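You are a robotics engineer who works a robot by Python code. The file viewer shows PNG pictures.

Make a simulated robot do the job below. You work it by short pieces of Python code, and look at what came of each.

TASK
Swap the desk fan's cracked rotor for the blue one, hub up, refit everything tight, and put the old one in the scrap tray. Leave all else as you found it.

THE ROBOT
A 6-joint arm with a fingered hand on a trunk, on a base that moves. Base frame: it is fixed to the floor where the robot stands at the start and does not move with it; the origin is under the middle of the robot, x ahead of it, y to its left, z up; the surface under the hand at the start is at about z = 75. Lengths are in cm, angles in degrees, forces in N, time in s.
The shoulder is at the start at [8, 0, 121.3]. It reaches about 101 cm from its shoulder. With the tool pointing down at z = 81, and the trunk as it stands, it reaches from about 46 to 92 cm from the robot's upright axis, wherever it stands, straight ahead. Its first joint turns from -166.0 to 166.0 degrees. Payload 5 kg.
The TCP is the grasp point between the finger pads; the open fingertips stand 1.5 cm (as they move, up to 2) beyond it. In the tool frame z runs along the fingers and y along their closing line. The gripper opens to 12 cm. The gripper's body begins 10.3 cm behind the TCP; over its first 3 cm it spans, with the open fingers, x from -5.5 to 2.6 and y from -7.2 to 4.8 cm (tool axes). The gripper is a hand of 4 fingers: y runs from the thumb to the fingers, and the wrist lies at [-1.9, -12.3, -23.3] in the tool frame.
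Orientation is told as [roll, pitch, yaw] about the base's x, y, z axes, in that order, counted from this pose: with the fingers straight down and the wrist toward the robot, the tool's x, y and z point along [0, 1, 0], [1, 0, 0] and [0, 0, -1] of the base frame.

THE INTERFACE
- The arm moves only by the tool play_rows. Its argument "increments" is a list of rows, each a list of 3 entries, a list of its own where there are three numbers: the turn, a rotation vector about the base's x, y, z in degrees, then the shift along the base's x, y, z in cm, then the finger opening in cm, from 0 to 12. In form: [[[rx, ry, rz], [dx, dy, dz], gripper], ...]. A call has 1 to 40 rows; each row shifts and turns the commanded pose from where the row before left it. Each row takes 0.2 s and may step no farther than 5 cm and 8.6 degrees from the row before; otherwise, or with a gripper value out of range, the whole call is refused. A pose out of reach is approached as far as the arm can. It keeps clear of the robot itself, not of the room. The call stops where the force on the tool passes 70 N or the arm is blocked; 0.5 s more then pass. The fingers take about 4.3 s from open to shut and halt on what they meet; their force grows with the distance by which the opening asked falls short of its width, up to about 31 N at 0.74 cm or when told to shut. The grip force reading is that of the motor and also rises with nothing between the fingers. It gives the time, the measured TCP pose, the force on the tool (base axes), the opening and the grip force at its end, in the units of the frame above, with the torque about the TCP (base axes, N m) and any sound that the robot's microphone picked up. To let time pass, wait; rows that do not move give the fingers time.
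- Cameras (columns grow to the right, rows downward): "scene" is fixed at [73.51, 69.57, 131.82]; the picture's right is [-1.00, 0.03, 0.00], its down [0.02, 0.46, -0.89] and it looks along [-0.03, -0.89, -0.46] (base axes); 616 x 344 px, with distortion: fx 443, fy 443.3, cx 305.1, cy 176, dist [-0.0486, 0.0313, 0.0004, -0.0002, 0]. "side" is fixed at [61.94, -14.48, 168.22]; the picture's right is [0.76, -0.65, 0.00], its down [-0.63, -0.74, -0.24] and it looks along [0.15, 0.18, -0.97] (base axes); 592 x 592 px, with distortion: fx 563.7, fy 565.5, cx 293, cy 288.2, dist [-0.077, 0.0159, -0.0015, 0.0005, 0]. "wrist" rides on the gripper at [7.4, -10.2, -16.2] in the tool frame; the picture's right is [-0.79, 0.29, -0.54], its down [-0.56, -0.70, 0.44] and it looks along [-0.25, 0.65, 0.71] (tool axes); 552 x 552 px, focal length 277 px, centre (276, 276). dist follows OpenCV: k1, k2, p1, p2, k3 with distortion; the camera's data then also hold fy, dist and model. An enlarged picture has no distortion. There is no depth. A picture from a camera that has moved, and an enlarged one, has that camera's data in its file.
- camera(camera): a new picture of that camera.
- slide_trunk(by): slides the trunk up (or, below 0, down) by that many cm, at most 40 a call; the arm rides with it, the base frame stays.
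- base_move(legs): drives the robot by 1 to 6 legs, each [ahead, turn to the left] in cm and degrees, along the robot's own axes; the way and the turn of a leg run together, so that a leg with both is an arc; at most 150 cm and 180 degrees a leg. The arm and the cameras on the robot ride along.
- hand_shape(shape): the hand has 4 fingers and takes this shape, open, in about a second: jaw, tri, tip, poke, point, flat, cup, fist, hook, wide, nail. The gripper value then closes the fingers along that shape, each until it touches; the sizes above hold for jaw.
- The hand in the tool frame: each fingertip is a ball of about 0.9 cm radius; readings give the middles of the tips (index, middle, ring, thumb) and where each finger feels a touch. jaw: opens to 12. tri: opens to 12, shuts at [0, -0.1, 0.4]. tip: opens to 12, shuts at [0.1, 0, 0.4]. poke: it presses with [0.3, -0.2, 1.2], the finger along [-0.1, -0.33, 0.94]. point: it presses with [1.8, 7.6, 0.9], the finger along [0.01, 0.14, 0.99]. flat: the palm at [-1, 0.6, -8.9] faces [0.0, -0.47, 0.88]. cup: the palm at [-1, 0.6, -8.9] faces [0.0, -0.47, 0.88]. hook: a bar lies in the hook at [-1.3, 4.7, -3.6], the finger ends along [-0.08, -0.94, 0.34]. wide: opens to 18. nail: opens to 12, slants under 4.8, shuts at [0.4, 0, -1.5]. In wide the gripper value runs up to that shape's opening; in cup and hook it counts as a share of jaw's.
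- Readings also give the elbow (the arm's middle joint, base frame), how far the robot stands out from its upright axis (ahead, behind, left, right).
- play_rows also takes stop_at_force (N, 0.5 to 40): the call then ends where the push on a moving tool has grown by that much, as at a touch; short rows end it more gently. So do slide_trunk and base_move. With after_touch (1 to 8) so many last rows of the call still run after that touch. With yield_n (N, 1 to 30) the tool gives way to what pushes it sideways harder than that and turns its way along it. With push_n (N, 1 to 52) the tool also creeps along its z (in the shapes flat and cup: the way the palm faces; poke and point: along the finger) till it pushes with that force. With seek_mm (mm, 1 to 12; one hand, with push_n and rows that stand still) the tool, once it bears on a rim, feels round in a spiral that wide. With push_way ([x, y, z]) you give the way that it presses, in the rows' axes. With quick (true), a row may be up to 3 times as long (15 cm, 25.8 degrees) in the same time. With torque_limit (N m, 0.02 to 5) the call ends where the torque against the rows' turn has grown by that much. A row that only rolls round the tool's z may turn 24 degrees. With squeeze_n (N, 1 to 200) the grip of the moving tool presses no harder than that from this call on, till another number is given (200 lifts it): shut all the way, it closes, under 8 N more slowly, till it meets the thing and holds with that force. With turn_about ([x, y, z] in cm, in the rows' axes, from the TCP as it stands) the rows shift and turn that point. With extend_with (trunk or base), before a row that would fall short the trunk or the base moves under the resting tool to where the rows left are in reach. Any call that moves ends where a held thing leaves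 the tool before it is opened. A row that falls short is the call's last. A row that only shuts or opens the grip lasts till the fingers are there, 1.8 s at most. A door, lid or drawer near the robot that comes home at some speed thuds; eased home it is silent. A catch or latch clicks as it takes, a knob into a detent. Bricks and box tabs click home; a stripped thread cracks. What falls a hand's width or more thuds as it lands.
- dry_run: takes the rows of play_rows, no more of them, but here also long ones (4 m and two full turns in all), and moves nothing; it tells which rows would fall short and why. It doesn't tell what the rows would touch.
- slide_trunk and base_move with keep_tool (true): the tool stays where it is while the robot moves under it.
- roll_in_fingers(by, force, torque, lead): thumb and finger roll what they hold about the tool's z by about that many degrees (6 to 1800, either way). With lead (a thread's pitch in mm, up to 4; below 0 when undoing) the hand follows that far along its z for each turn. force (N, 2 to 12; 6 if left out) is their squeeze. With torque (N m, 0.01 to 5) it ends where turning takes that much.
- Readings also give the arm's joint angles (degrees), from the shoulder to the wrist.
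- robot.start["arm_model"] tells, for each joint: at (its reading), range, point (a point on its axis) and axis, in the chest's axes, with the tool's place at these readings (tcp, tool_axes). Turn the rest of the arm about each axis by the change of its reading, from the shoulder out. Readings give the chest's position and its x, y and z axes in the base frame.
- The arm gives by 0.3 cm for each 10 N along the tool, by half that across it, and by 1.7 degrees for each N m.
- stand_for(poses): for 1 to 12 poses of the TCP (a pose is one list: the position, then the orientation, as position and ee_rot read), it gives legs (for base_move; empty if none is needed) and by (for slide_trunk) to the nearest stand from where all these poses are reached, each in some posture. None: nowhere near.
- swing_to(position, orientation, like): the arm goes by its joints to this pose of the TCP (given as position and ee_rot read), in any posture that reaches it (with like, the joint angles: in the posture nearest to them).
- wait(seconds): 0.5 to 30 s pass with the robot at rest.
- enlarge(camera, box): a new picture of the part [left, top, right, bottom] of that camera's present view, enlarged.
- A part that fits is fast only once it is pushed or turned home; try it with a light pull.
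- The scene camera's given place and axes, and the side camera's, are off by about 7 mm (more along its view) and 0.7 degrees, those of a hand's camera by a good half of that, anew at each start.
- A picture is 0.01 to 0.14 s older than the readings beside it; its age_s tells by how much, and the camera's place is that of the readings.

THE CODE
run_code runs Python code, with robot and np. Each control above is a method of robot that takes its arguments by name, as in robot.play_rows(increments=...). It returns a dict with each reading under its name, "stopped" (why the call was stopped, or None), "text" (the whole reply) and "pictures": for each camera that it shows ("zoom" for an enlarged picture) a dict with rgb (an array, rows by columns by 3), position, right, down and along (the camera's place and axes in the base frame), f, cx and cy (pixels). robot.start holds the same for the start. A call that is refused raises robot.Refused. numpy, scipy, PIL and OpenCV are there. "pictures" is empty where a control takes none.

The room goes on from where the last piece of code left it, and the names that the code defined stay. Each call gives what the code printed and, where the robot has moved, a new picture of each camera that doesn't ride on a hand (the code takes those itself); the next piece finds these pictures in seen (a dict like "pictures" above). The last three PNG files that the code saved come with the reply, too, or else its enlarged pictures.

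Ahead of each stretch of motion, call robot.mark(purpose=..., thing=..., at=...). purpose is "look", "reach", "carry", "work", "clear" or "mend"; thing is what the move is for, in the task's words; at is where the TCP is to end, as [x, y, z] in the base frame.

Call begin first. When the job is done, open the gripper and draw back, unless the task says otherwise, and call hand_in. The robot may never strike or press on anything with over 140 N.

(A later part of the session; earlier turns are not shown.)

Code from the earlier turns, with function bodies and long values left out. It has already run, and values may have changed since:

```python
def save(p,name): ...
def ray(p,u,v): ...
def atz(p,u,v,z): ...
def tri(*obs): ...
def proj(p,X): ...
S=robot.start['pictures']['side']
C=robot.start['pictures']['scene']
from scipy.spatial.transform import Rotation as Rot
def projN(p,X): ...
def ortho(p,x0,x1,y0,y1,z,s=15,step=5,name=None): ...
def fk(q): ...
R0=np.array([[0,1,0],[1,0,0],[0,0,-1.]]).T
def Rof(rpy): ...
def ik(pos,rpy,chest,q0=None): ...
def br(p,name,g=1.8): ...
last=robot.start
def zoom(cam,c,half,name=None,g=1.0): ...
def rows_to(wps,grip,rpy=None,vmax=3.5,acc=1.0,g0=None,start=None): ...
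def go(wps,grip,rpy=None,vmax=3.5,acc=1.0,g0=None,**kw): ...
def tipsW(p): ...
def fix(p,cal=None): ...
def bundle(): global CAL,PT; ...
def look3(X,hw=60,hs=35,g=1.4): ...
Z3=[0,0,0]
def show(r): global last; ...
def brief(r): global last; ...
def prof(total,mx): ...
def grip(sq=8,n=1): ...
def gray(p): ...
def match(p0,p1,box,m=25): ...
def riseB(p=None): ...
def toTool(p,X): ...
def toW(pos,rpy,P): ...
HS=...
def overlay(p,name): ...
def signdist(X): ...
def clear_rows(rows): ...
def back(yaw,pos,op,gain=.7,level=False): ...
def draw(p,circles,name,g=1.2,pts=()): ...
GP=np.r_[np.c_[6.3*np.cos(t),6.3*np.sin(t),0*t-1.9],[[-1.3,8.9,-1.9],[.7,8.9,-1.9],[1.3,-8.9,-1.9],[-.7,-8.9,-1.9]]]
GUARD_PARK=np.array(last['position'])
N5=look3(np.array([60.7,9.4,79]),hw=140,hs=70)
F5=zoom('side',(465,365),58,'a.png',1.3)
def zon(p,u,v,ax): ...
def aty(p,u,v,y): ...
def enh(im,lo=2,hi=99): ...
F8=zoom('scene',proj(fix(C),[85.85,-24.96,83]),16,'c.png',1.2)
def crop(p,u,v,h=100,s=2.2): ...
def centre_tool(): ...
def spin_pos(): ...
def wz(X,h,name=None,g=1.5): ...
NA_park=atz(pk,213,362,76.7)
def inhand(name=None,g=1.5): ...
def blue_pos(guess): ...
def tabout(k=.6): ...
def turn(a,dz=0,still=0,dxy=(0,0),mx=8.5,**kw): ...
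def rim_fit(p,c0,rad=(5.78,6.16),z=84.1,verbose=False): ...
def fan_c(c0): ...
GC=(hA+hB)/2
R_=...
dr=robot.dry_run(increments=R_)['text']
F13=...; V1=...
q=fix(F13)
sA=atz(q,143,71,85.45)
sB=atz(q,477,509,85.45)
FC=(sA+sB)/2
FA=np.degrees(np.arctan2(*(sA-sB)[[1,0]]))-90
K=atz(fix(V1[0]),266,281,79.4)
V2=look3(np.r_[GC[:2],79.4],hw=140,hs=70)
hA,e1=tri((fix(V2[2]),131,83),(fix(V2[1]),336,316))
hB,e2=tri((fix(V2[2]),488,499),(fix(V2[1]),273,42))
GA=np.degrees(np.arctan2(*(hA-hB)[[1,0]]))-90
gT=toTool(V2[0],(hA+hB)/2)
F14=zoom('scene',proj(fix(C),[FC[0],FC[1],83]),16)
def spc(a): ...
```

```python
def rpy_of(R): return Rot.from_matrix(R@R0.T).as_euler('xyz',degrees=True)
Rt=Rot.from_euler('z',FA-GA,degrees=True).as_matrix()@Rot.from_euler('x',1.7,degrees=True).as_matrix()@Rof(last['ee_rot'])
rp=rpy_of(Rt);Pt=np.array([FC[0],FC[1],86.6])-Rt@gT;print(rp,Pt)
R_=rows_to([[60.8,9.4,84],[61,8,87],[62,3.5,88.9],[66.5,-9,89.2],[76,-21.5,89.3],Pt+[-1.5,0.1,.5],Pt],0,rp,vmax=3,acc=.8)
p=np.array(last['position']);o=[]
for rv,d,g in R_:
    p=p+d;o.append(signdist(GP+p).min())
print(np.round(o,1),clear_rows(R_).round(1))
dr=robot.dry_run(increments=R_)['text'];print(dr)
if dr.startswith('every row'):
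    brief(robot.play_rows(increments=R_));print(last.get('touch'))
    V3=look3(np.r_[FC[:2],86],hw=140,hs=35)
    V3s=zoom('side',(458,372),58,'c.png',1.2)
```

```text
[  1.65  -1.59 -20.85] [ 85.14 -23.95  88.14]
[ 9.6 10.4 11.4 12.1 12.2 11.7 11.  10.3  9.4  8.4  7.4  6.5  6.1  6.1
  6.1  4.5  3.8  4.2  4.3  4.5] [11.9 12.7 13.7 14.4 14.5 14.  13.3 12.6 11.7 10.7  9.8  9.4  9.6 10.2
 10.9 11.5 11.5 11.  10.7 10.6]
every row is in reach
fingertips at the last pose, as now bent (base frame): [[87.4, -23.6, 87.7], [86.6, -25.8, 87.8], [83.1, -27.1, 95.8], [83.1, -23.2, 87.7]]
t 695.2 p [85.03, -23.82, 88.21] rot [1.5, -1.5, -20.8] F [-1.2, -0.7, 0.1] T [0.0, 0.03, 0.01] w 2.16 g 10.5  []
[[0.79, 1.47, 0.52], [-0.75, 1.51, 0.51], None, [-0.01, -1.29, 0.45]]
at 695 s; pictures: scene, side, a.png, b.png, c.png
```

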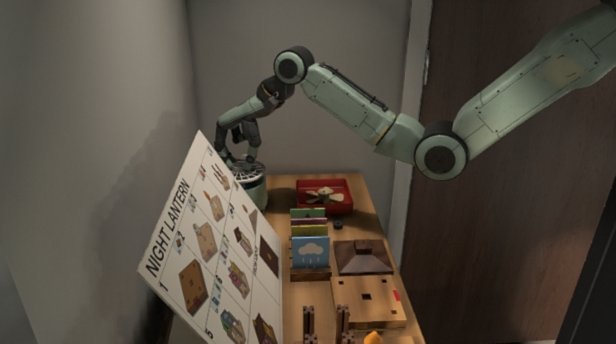

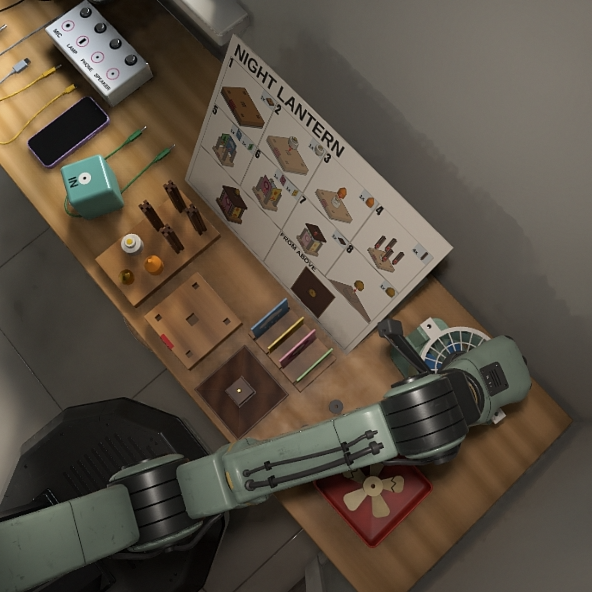

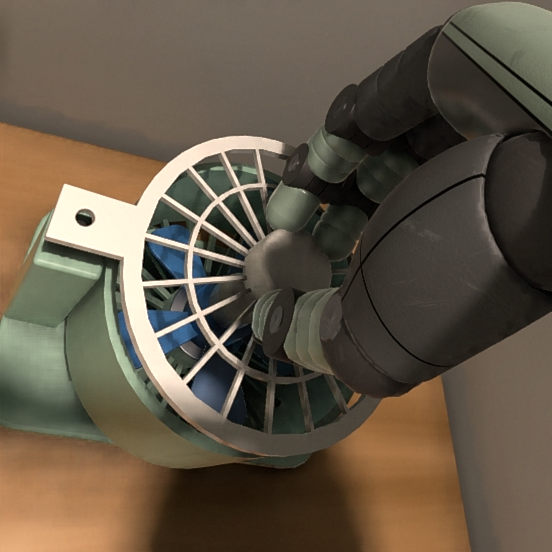

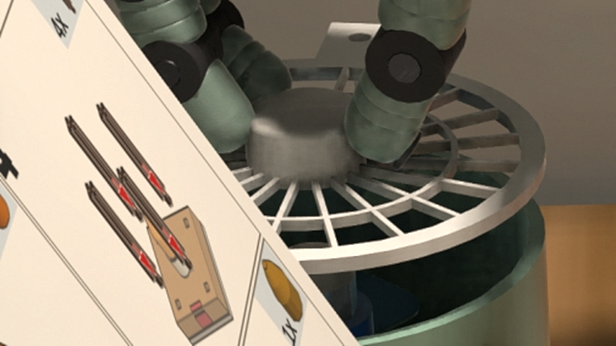

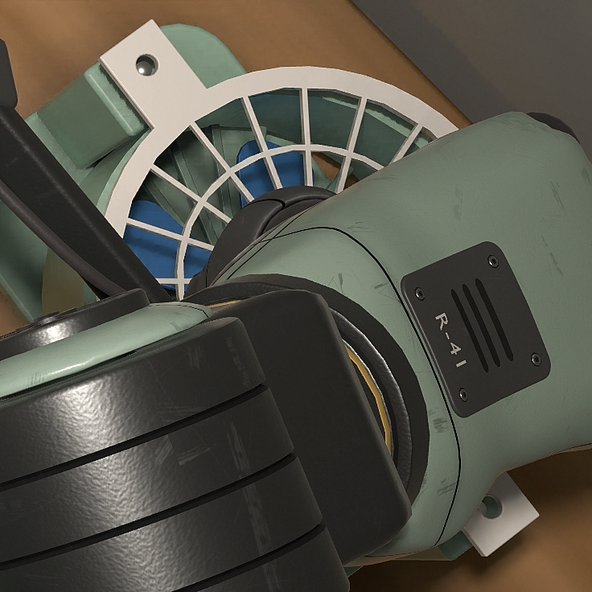

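```python
hA,e1=tri((fix(V3s),146,65),(fix(V3[0]),86,217));hB,e2=tri((fix(V3s),490,507),(fix(V3[1]),359,37));print(hA,e1,hB,e2,np.linalg.norm(hA-hB))
print('err A',sA-hA,'err B',sB-hB)
for z in (86.5,86.7,86.9): print(z,atz(fix(V3s),146,65,z),np.linalg.norm(atz(fix(V3s),146,65,z)-hB))
c=(hA+hB)/2
draw(V3[1],[(c,6.25),(c+[0,0,1.25],1.3)],'a.png',1.4);draw(V3s,[(c,6.25)],'b.png');draw(V3[0],[(c,6.25)],'c.png',1.3,[np.r_[sA[:2],84.1]])
```

```text
[ 85.93 -16.25  86.38] [0.02909484378430714, 0.029094843784312444] [ 84.45 -31.79  86.55] [0.01848829637585746, 0.01848829637589646] 15.612344249590926
err A [ 0.1  -0.08 -0.93] err B [-0.04 -0.04 -1.1 ]
86.5 [ 85.92 -16.23  86.5 ] 15.635813049313123
86.7 [ 85.86 -16.22  86.7 ] 15.637160347664102
86.9 [ 85.8  -16.21  86.9 ] 15.641287423318136
at 695 s; pictures: a.png, b.png, c.png
```

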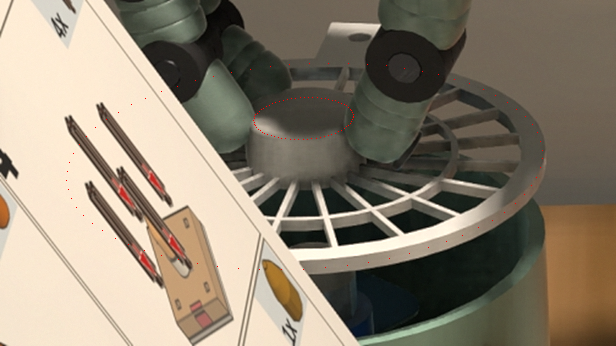

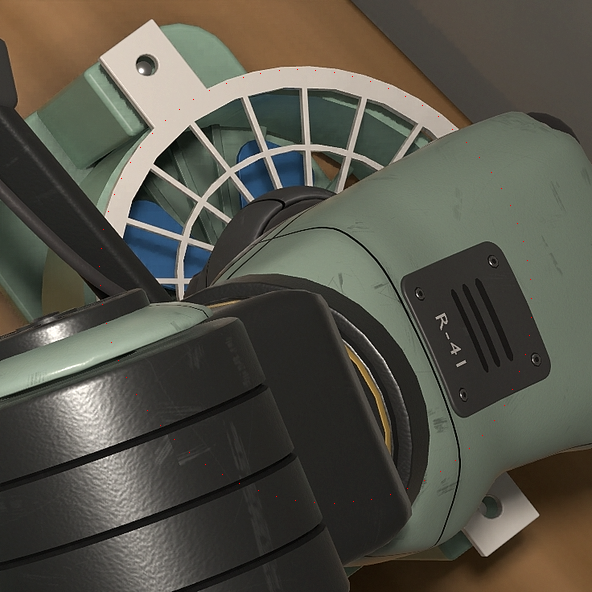

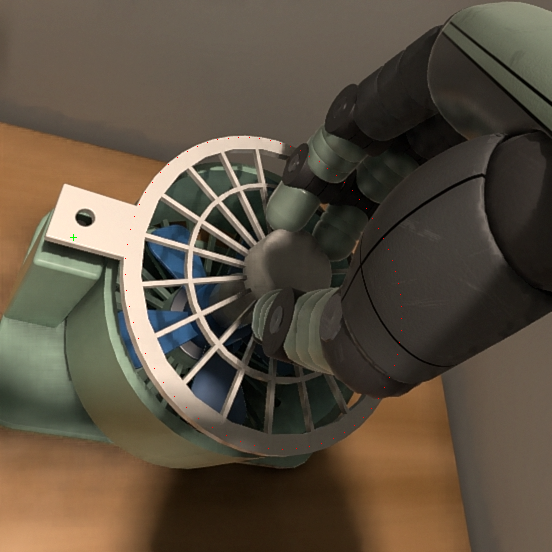

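```python
brief(robot.play_rows(increments=[[[0,0,-.28],[.015,-.03,-.3],0]]*2))
def guard_holes():
    s=zoom('side',(458,372),58,'c.png',1.2);b=zoom('scene',proj(fix(C),np.r_[FC[:2],86]),35,'b.png',1.4)
    a=match(V3s,s,(105,22,190,100),m=40);e=match(V3s,s,(480,495,542,560),m=40);n=match(V3[1],b,(320,18,372,60),m=80)
    hB,e2=tri((fix(s),490+e[0],507+e[1]),(fix(b),359+n[0],37+n[1]));hA=atz(fix(s),146+a[0],65+a[1],hB[2]-.15)
    print(a,e,n);print('A',hA,sA-hA,'B',hB,sB-hB,e2);return hA,hB
hA,hB=guard_holes()
```

```text
t 695.8 p [85.04, -23.92, 87.62] rot [1.5, -1.5, -21.4] F [0.0, -0.1, -0.9] T [0.02, -0.03, -0.02] w 2.16 g 10.2  []
[-2.05  2.97  0.94] [-9.26  2.19  0.98] [ 3.4  20.8   0.99]
A [ 86.03 -16.27  85.74] [ 0.   -0.06 -0.29] B [ 84.39 -31.81  85.89] [ 0.02 -0.02 -0.44] [0.020906696593493698, 0.020906696593482765]
at 696 s; pictures: scene, side, c.png, b.png
```

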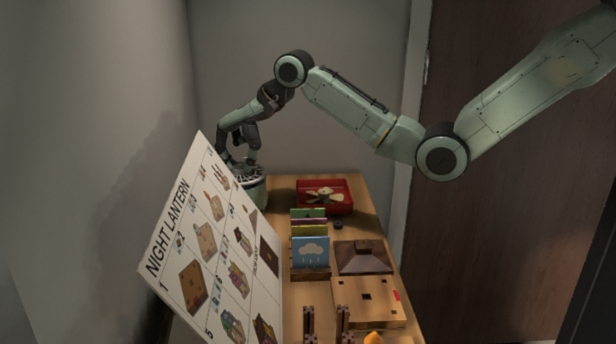

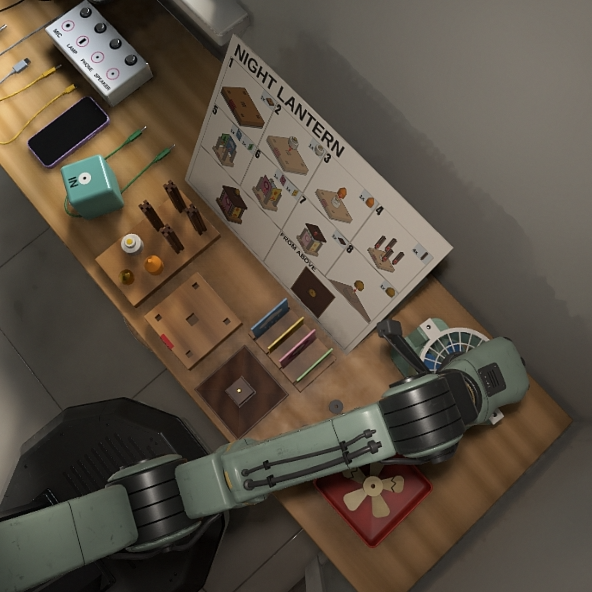

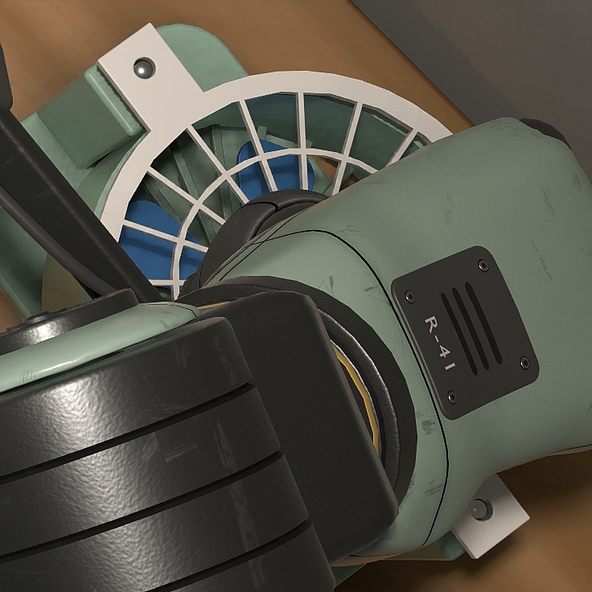

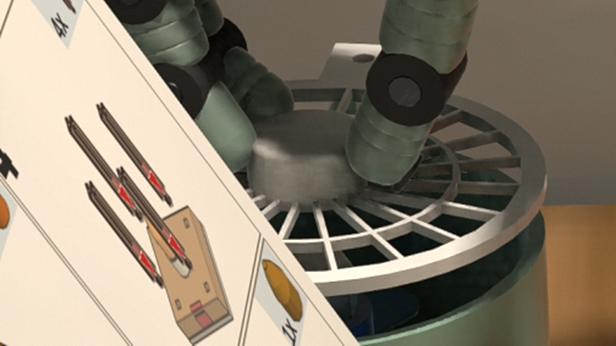

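```python
brief(robot.play_rows(increments=[[Z3,[0,-.01,-.15],0]]*4+[[Z3,[0,0,-.15],0]]*3+[[Z3,[0,0,-.1],0]]*6,stop_at_force=4))
hA,hB=guard_holes();V4=wz(np.r_[FC[:2],85],140,'a.png',1.3)
```

```text
t 699.3 p [85.22, -23.97, 86.13] rot [1.4, -1.6, -21.4] F [-0.4, 0.2, 1.5] T [0.02, 0.01, -0.01] w 2.13 g 9.3 STOP stopped in row 13: the force on the tool changed by as much as was ask []
[-8.42 12.6   0.75] [-24.19   5.89   0.93] [ 7.37 63.23  0.73]
A [ 86.08 -16.4   84.37] [-0.05  0.07  1.08] B [ 84.36 -31.9   84.52] [0.05 0.07 0.93] [0.01985850263480269, 0.019858502634763412]
at 699 s; pictures: scene, side, c.png, b.png, a.png
```

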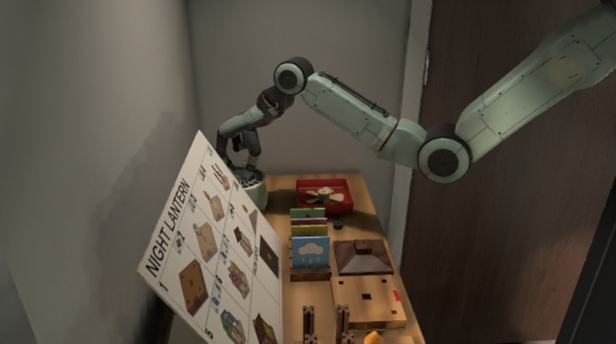

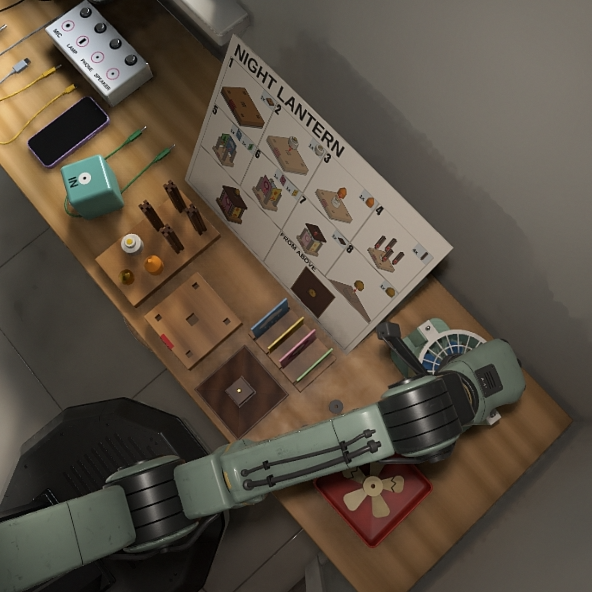

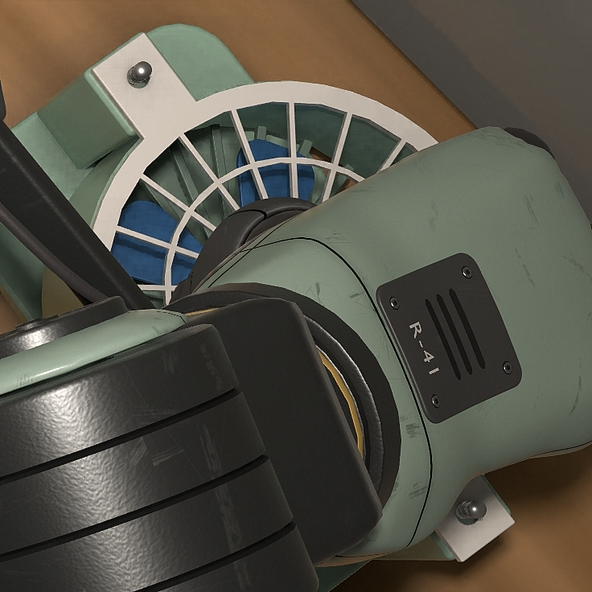

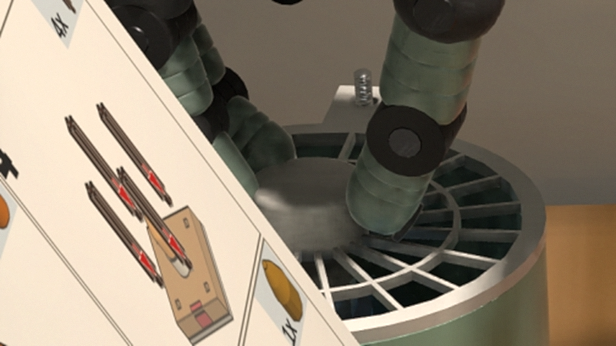

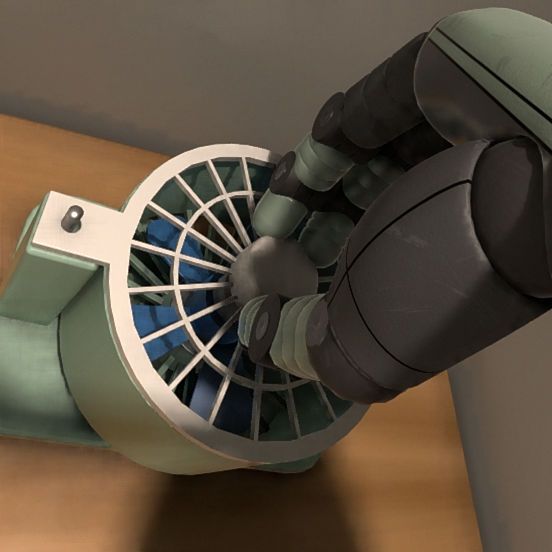

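```python
HS=np.r_[HS,[[1.1,2.7,.45,.9],[1.3,3.9,-1.4,1.25],[1.5,4.7,-4.3,1.4],[-1.1,4.3,-1.2,1.25],[-1.1,5.7,-3.7,1.4]]]
robot.mark(purpose='clear',thing='guard of the desk fan',at=[85.2,-24,88])
brief(robot.play_rows(increments=[[Z3,Z3,4.0]]))
robot.mark(purpose='reach',thing='near guard nut of the desk fan',at=[NA_park[0],NA_park[1],76.6])
R_=rows_to([[84.6,-23.8,88],[78,-20,88],[70.2,-16.5,83.5],[NA_park[0],NA_park[1],80],[NA_park[0],NA_park[1],77.9]],3.6,[0,-1,18],vmax=3.2);print(clear_rows(R_))
brief(robot.play_rows(increments=R_))
W1=wz(NA_park,50,'a.png',2.0)
F15=zoom('side',(458,372),58,'b.png',1.3)
```

```text
t 701.0 p [85.23, -23.98, 86.09] rot [1.5, -1.5, -21.4] F [-0.02, 0.11, 0.62] T [0.03, -0.03, 0.02] w 4.26 g 0.0  []
[10.44 10.63  9.63  7.83  6.8   6.34  6.32  6.45  6.14  5.38  4.98]
t 703.6 p [68.37, -16.01, 77.72] rot [0.3, -1.0, 17.6] F [-0.4, 0.3, -0.6] T [0.0, -0.03, 0.0] w 3.65 g 0.1  []
at 704 s; pictures: scene, side, a.png, b.png
```

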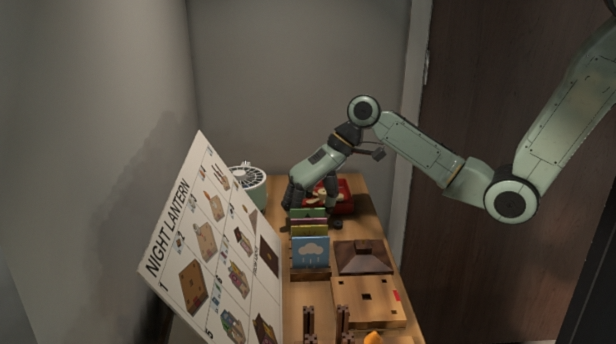

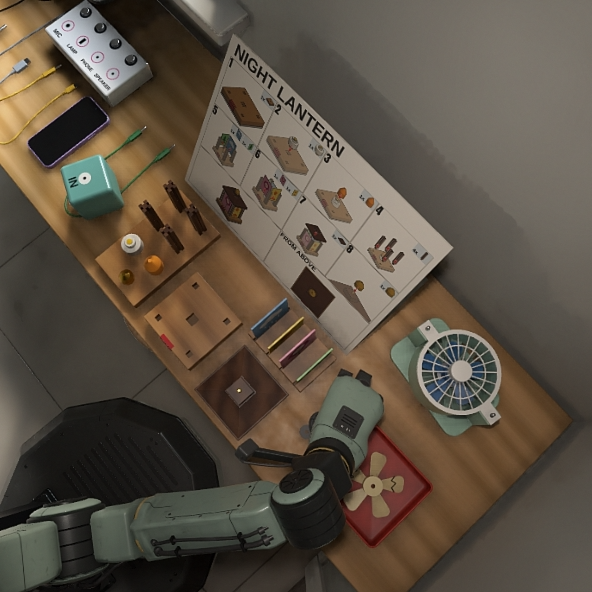

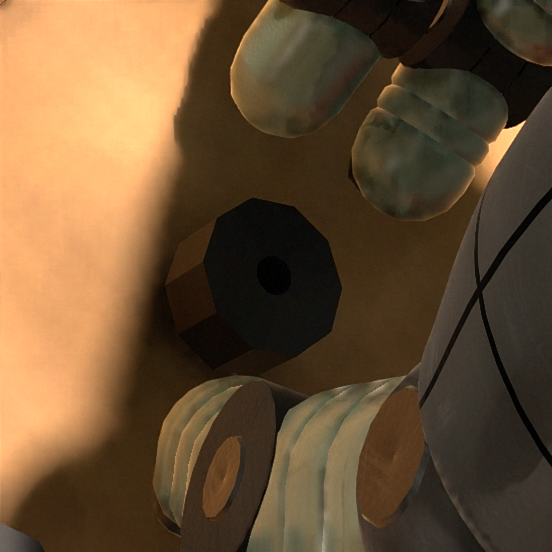

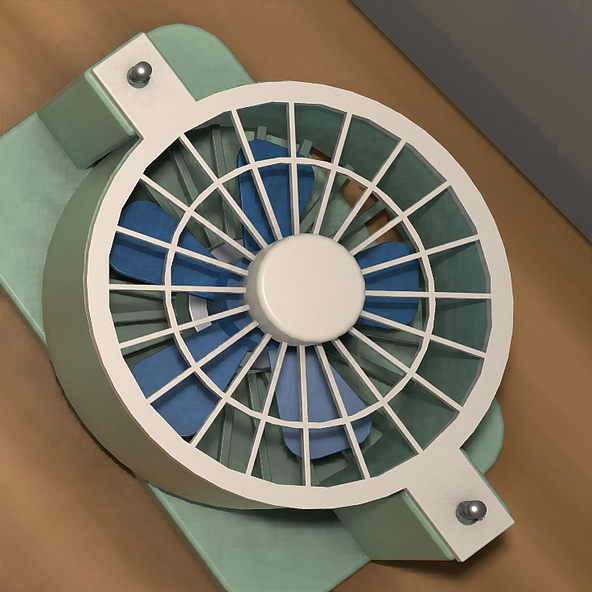

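```python
X=atz(fix(W1),274,275,76.68);print(X,toTool(W1,X))
brief(robot.play_rows(increments=[[Z3,[.04,-.04,-.35],3.2]]*2+[[Z3,[0,0,-.1],3.2]]*4,stop_at_force=3))
grip(7,2);print(last.get('touch'),centre_tool(),last['fingertips'])
W2=inhand('a.png',2.0)
robot.mark(purpose='carry',thing='near guard nut of the desk fan',at=[sA[0],sA[1],86.3])
ct=centre_tool()
if last.get('touch') and sum(x is not None for x in last['touch'])==3:
    off=Rof([0,-1,36])@np.r_[ct,0]
    R_=rows_to([[68.8,-16.2,80],[74,-17.3,86.3],[82.5,-17.3,88.7],[sA[0]-off[0],sA[1]-off[1],87.9]],0,[.3,-1,36],vmax=3);print(clear_rows(R_))
    brief(robot.play_rows(increments=R_));print(last.get('touch'),centre_tool())
    W3=inhand('b.png',1.8);W3s=zoom('side',proj(fix(S),sA),30,'c.png',1.5)
```

```text
[ 68.55 -16.08  76.68] [-0.13  0.14  1.04]
t 705.0 p [68.61, -16.25, 76.79] rot [0.2, -1.0, 17.5] F [0.6, -0.5, 0.2] T [-0.03, -0.01, 0.01] w 3.06 g 0.0  []
t 706.8 p [68.62, -16.24, 76.81] rot [0.2, -1.0, 17.5] F [-0.11, 0.02, 0.33] T [0.01, 0.01, 0.0] w 0.97 g 4.9  []
[[0.66, 0.91, 0.6], [-0.65, 0.87, 0.39], None, [0.05, -1.04, 0.37]] [0.15 0.04] [[1.17, 1.46, 0.63], [-1.05, 1.31, 0.45], [-3.34, -0.8, -7.3], [-0.05, -1.7, 0.37]]
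[4.92 5.59 6.08 5.94 5.3  4.07 2.77 1.79 1.27 1.2  0.95]
t 709.4 p [86.14, -16.51, 87.9] rot [0.4, -1.0, 36.6] F [-0.3, -1.0, 0.1] T [0.03, 0.0, 0.0] w 1.0 g 6.5  []
[[0.73, 0.83, 0.57], [-0.61, 0.87, 0.4], None, [0.04, -0.99, 0.5]] [-0.01  0.11]
at 709 s; pictures: scene, side, a.png, b.png, c.png
```

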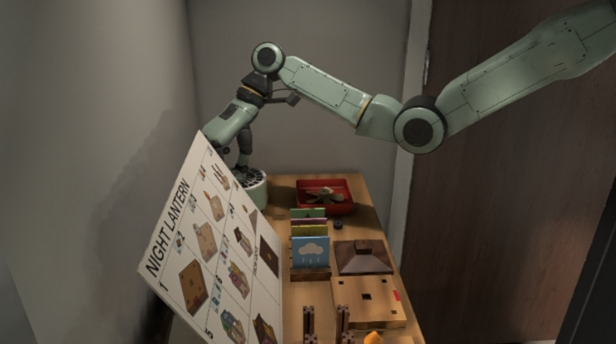

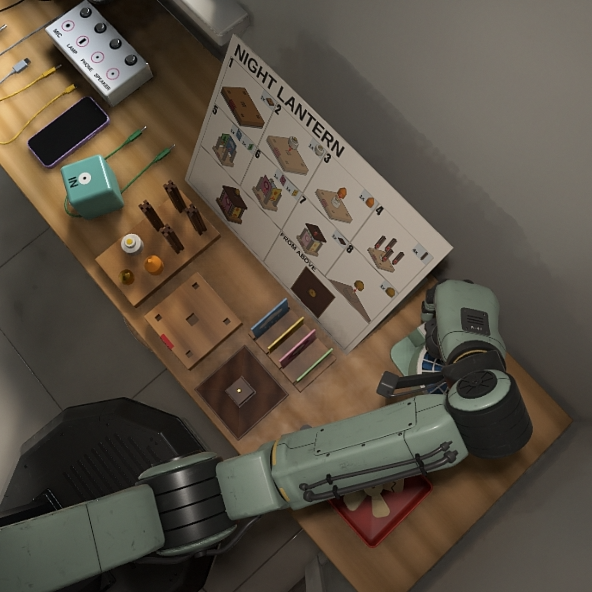

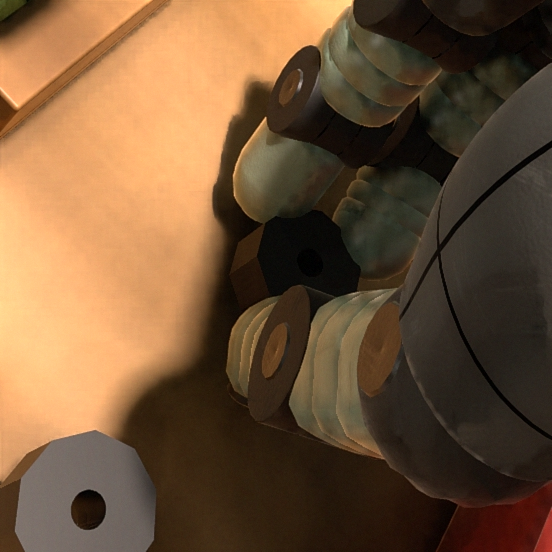

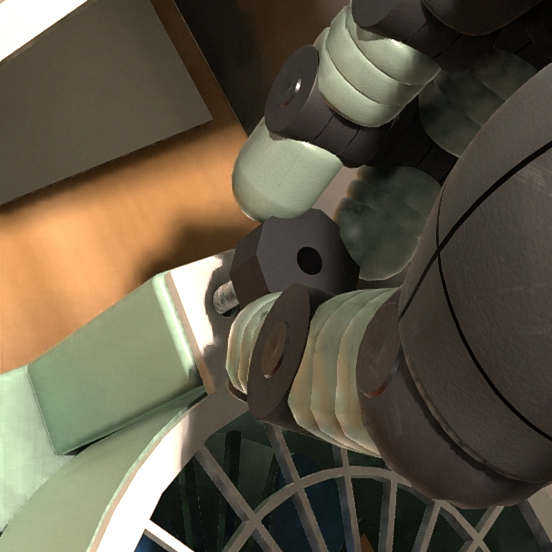

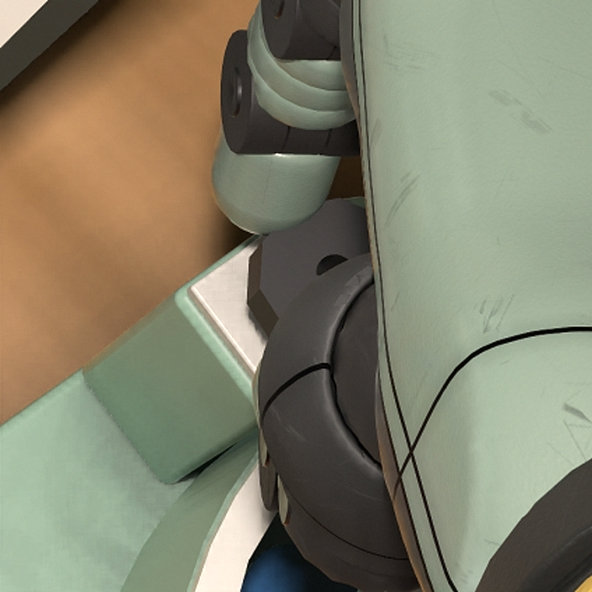

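```python
w=fix(W3);s=fix(W3s)
ec=atz(s,190,288,84.47);ew=atz(w,169,272,84.47);print(ec,ew)
X,e=tri((w,309,260),(s,335,273));print(X,e,toTool(W3,X),sA)
print(atz(w,309,260,87.8),atz(s,335,273,87.8),atz(w,225,301,84.47))
a=np.r_[sA[:2],X[2]]
cs=[(a,1.17),(a,.27),(a-[0,0,1.1],1.17),(np.r_[sA[:2],84.47],.25),(sA,.25)]
draw(W3,cs,'a.png',2,[ec]);draw(W3s,cs,'b.png',1.8)
```

```text
[ 85.17 -15.32  84.47] [ 85.23 -15.36  84.47]
[ 86.05 -16.52  87.77] [0.02081483119999587, 0.02081483119999437] [ 0.04 -0.08  0.13] [ 86.03 -16.33  85.45]
[ 86.03 -16.54  87.8 ] [ 86.04 -16.5   87.8 ] [ 86.13 -16.41  84.47]
at 709 s; pictures: a.png, b.png
```

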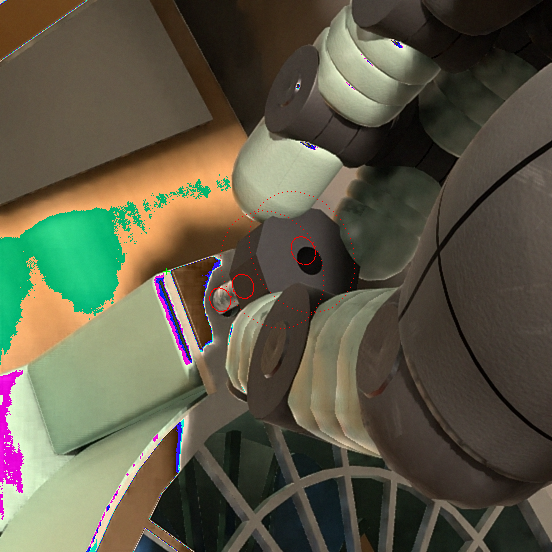

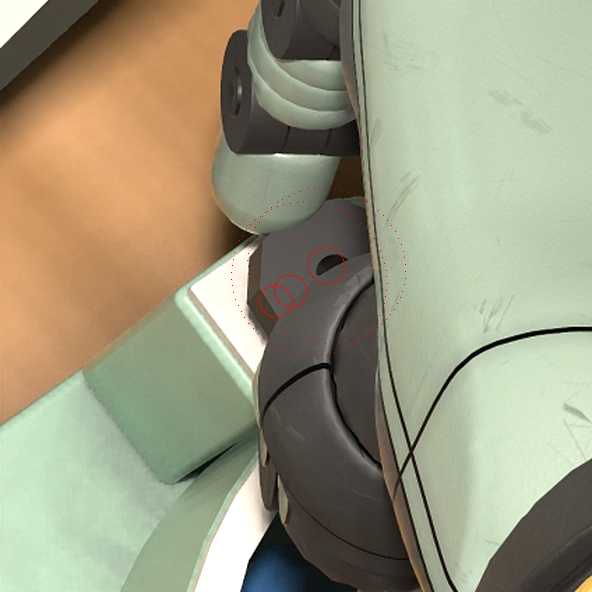

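```python
brief(robot.play_rows(increments=[[Z3,[0,.085,-.3],0]]*2))
W4=inhand('a.png',1.8);W4s=zoom('side',proj(fix(S),sA),30,'b.png',1.5)
m=match(W3,W4,(290,240,330,280));n=match(W3s,W4s,(215,160,340,240),m=40);e=match(W3,W4,(120,250,200,320),m=30);print(m,n,e)
w=fix(W4);ew=atz(w,169+e[0],272+e[1],84.47);print(ew-ec)
X,_=tri((w,309+m[0],260+m[1]),(fix(W4s),335+n[0],273+n[1]));print(X,_,sA-X)
```

```text
t 710.2 p [86.02, -16.28, 87.31] rot [0.3, -1.1, 36.6] F [-0.4, 0.4, -0.7] T [-0.02, -0.01, 0.01] w 1.0 g 7.1  []
[0.03 0.01 0.99] [-24.29  -5.7    0.99] [ 1.62 10.18  0.85]
[-0.38 -0.07  0.  ]
[ 85.99 -16.27  87.26] [0.053915129645108605, 0.0539151296451054] [ 0.04 -0.06 -1.81]
at 710 s; pictures: scene, side, a.png, b.png
```

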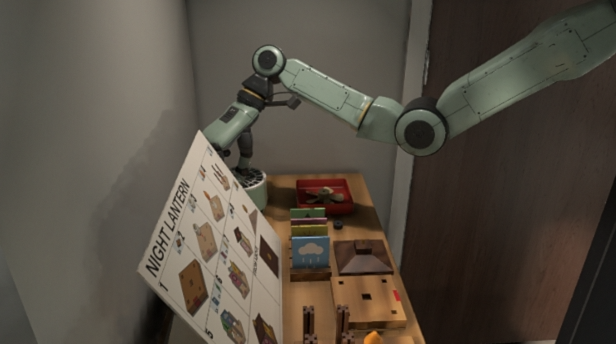

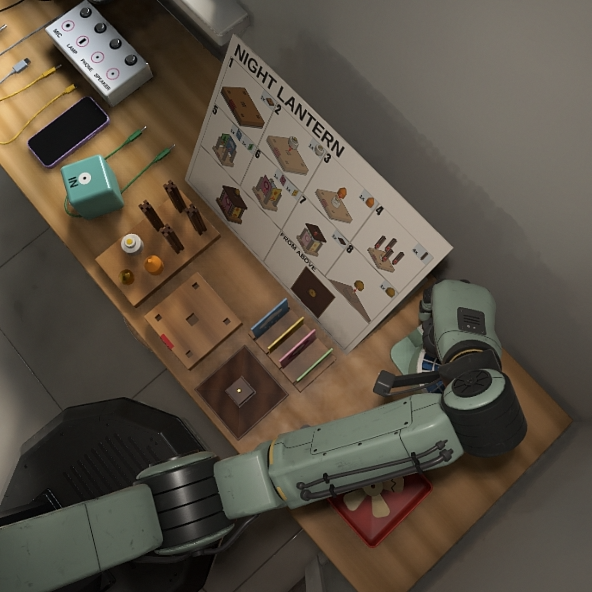

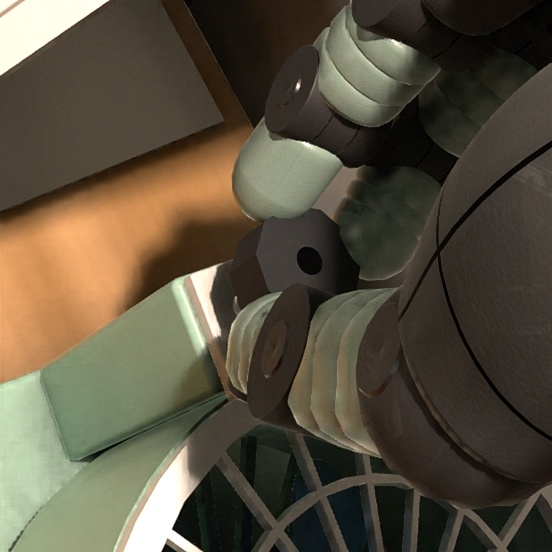

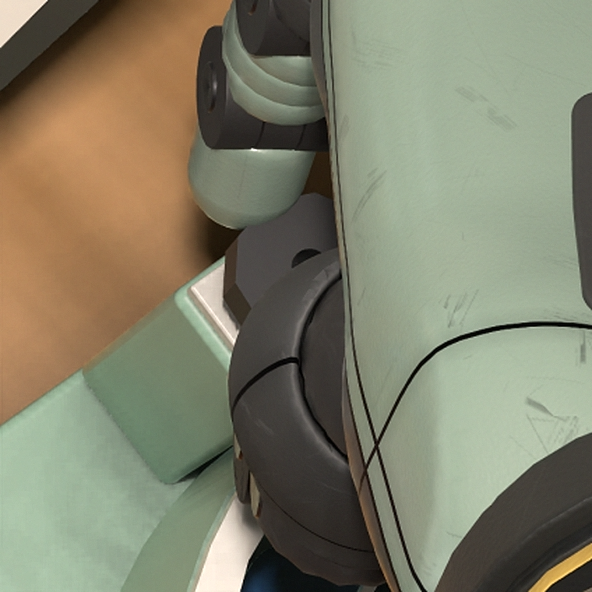

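```python
brief(robot.play_rows(increments=[[Z3,[.015,-.015,-.12],0]]*2+[[Z3,[0,0,-.12],0]]*9,stop_at_force=3.5));print(last.get('touch'))
W5=inhand('a.png',1.8);W5s=zoom('side',proj(fix(S),sA),30,'b.png',1.5)
m=match(W3,W5,(290,240,330,280));n=match(W3s,W5s,(215,160,340,240),m=70);print(m,n)
X,_=tri((fix(W5),309+m[0],260+m[1]),(fix(W5s),335+n[0],273+n[1]));print(X,_,sA-X)
```

```text
t 712.7 p [85.96, -16.16, 86.49] rot [0.3, -1.1, 36.6] F [3.1, -1.6, 0.5] T [-0.01, -0.01, 0.04] w 0.88 g 7.4 STOP stopped in row 10: the force on the tool changed by as much as was ask []
[[0.8, 0.88, 0.58], [-0.62, 1.03, 0.43], None, [-0.01, -0.99, 0.44]]
[1.7  0.34 0.93] [-34.05   7.17   0.99]
[ 85.96 -16.26  86.49] [0.03294892463159674, 0.03294892463160407] [ 0.07 -0.07 -1.04]
at 713 s; pictures: scene, side, a.png, b.png
```

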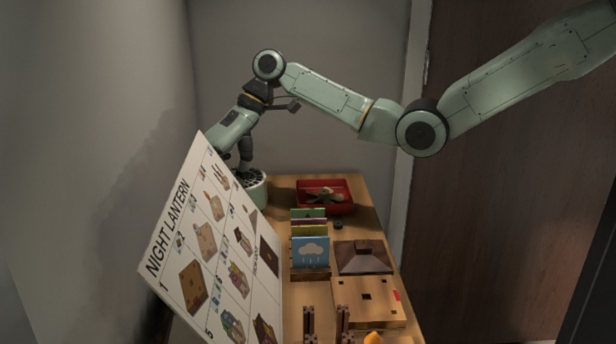

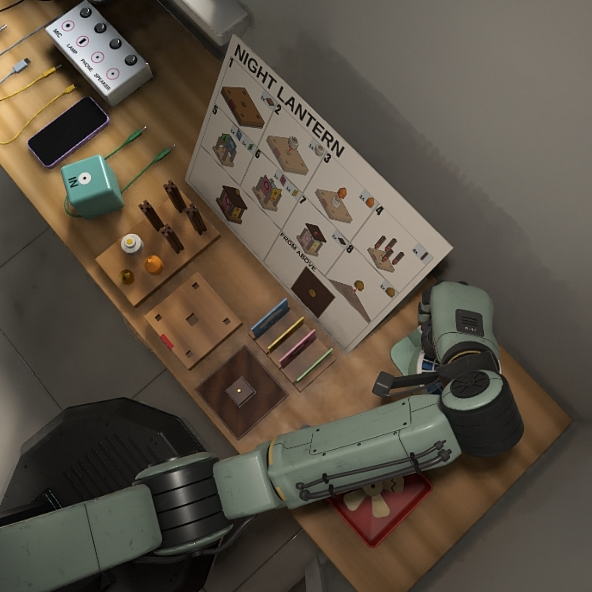

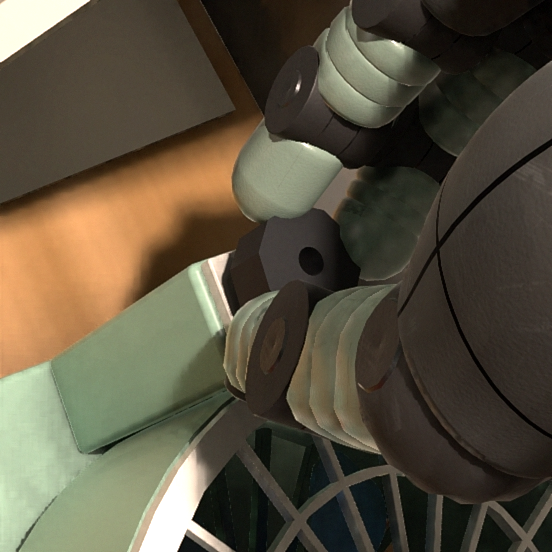

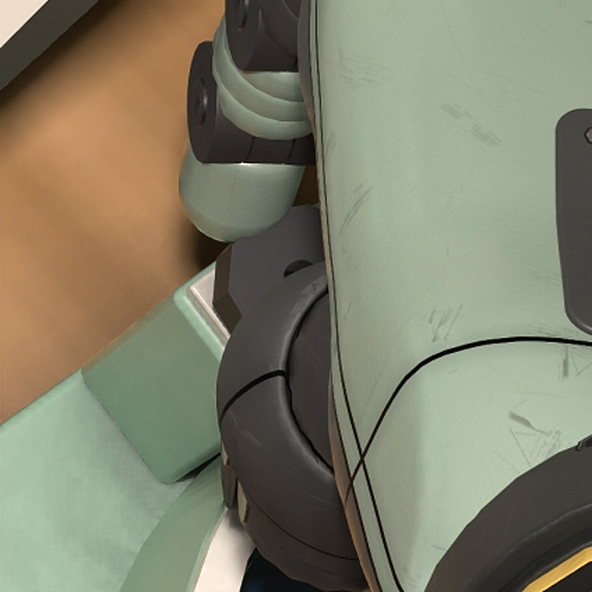

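```python
robot.mark(purpose='work',thing='near guard nut of the desk fan',at=[sA[0],sA[1],86.1])
SA0=proj(fix(S),sA)
def studA():
    p=zoom('side',SA0,30);n=match(W3s,p,(75,340,200,490),m=60)
    d=atz(fix(p),170+n[0],480+n[1],77)-atz(fix(p),170,480,77)
    return sA[:2]+d[:2],n[2],p
turn(-74,-.2,dxy=(.08,-.05),turn_about=tabout(.5),torque_limit=.12);nA=74
cA=sA[:2].copy()
for k in range(5):
    if last['stopped']: break
    back(38,[cA[0]-.02,cA[1]-.03,86.32-.02*k],3.5,gain=.9)
    cA,sc,_=studA();print(nA,cA,round(sc,2))
    if k==0: WA0=inhand()
    WA=inhand()
    grip(8);ct=centre_tool();print('centre',ct,last.get('touch'))
    if np.linalg.norm(ct)>.55: break
    turn(-76,-.1,dxy=(0,.05),turn_about=tabout(.5),torque_limit=.12);nA+=76
br(WA0,'a.png',1.6);br(WA,'b.png',1.6)
```

```text
t 715.1 p [86.15, -16.24, 86.44] rot [0.6, -1.3, -37.4] F [-1.9, 2.2, 3.8] T [0.02, -0.01, 0.01] w 0.93 g 7.3  []
t 718.9 p [85.95, -16.46, 86.05] rot [-0.1, -0.5, 37.7] F [-0.3, 0.5, 0.9] T [0.01, -0.01, 0.01] w 3.59 g 0.0  []
74 [ 86.01 -16.31] 0.99
t 720.8 p [85.94, -16.46, 86.04] rot [-0.1, -0.5, 37.7] F [0.07, 0.31, 0.18] T [0.02, -0.03, 0.03] w 1.54 g 5.6  []
centre [0.09 0.16] [[0.81, 1.11, 0.45], [-0.76, 1.06, 0.37], None, [0.18, -0.95, 0.22]]
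t 723.2 p [85.8, -16.13, 86.16] rot [0.2, -0.4, -38.4] F [-2.9, 1.1, 0.1] T [-0.02, 0.03, 0.02] w 1.46 g 7.5  []
t 726.1 p [86.23, -16.54, 86.16] rot [-0.2, -0.4, 38.3] F [0.0, 0.2, 0.6] T [0.02, 0.01, -0.01] w 3.51 g 0.1  []
150 [ 86.09 -16.3 ] 0.99
t 728.0 p [86.17, -16.44, 86.1] rot [-0.1, -0.4, 38.3] F [0.2, -0.16, -0.15] T [0.0, 0.0, 0.02] w 1.6 g 5.4  []
centre [0.21 0.05] [[0.69, 1.09, 0.45], [-0.46, 1.01, 0.42], None, [0.01, -1.06, 0.32]]
t 730.5 p [85.97, -16.3, 86.05] rot [-0.1, 0.0, -37.9] F [-1.1, 0.8, 2.1] T [0.01, 0.0, 0.04] w 1.38 g 7.2  []
t 733.2 p [86.0, -16.27, 86.17] rot [-0.4, -0.3, 38.2] F [-0.1, 0.7, 0.5] T [0.02, -0.01, -0.01] w 3.51 g 0.1  []
226 [ 86.09 -16.3 ] 0.98
t 734.9 p [86.03, -16.24, 86.14] rot [-0.2, -0.4, 38.0] F [0.59, 0.33, 0.15] T [0.03, -0.04, 0.03] w 1.36 g 5.2  []
centre [0.01 0.15] [[0.62, 1.2, 0.38], [-0.71, 1.02, 0.5], None, [0.06, -0.9, 0.31]]
t 737.4 p [86.09, -16.02, 86.01] rot [0.2, -0.2, -37.6] F [1.6, -1.2, 0.5] T [0.0, 0.0, 0.03] w 1.49 g 5.9  []
t 740.3 p [85.9, -16.31, 86.26] rot [-0.1, -0.2, 37.9] F [0.6, -0.1, 0.4] T [0.02, -0.01, 0.03] w 3.65 g 0.0  []
302 [ 86.09 -16.3 ] 0.98
t 742.2 p [85.92, -16.31, 86.22] rot [0.1, -0.2, 37.8] F [0.21, 0.12, 0.09] T [0.01, -0.03, -0.01] w 1.69 g 7.9  []
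centre [-0.11  0.1 ] [[0.79, 1.02, 0.36], [-0.8, 0.91, 0.35], None, [0.15, -1.01, 0.35]]
t 744.6 p [85.91, -16.08, 86.3] rot [0.1, -0.4, -38.1] F [0.4, 0.2, 0.9] T [0.01, 0.01, 0.02] w 1.48 g 7.8  []
t 747.4 p [86.11, -16.53, 86.28] rot [-0.2, -0.4, 38.0] F [-0.1, -0.4, 0.3] T [0.01, 0.01, -0.03] w 3.5 g 0.1  []
378 [ 86.09 -16.3 ] 0.99
t 749.3 p [86.09, -16.51, 86.25] rot [-0.2, -0.5, 37.8] F [-0.07, 0.16, 0.18] T [0.01, 0.06, 0.01] w 1.37 g 6.0  []
centre [0.22 0.06] [[0.68, 1.21, 0.54], [-0.63, 0.78, 0.28], None, [-0.06, -0.95, 0.44]]
t 751.7 p [86.11, -16.25, 86.28] rot [0.1, -0.2, -37.8] F [-0.2, 1.6, 1.8] T [0.01, 0.01, 0.03] w 1.26 g 8.1  []
at 752 s; pictures: scene, side, a.png, b.png
```

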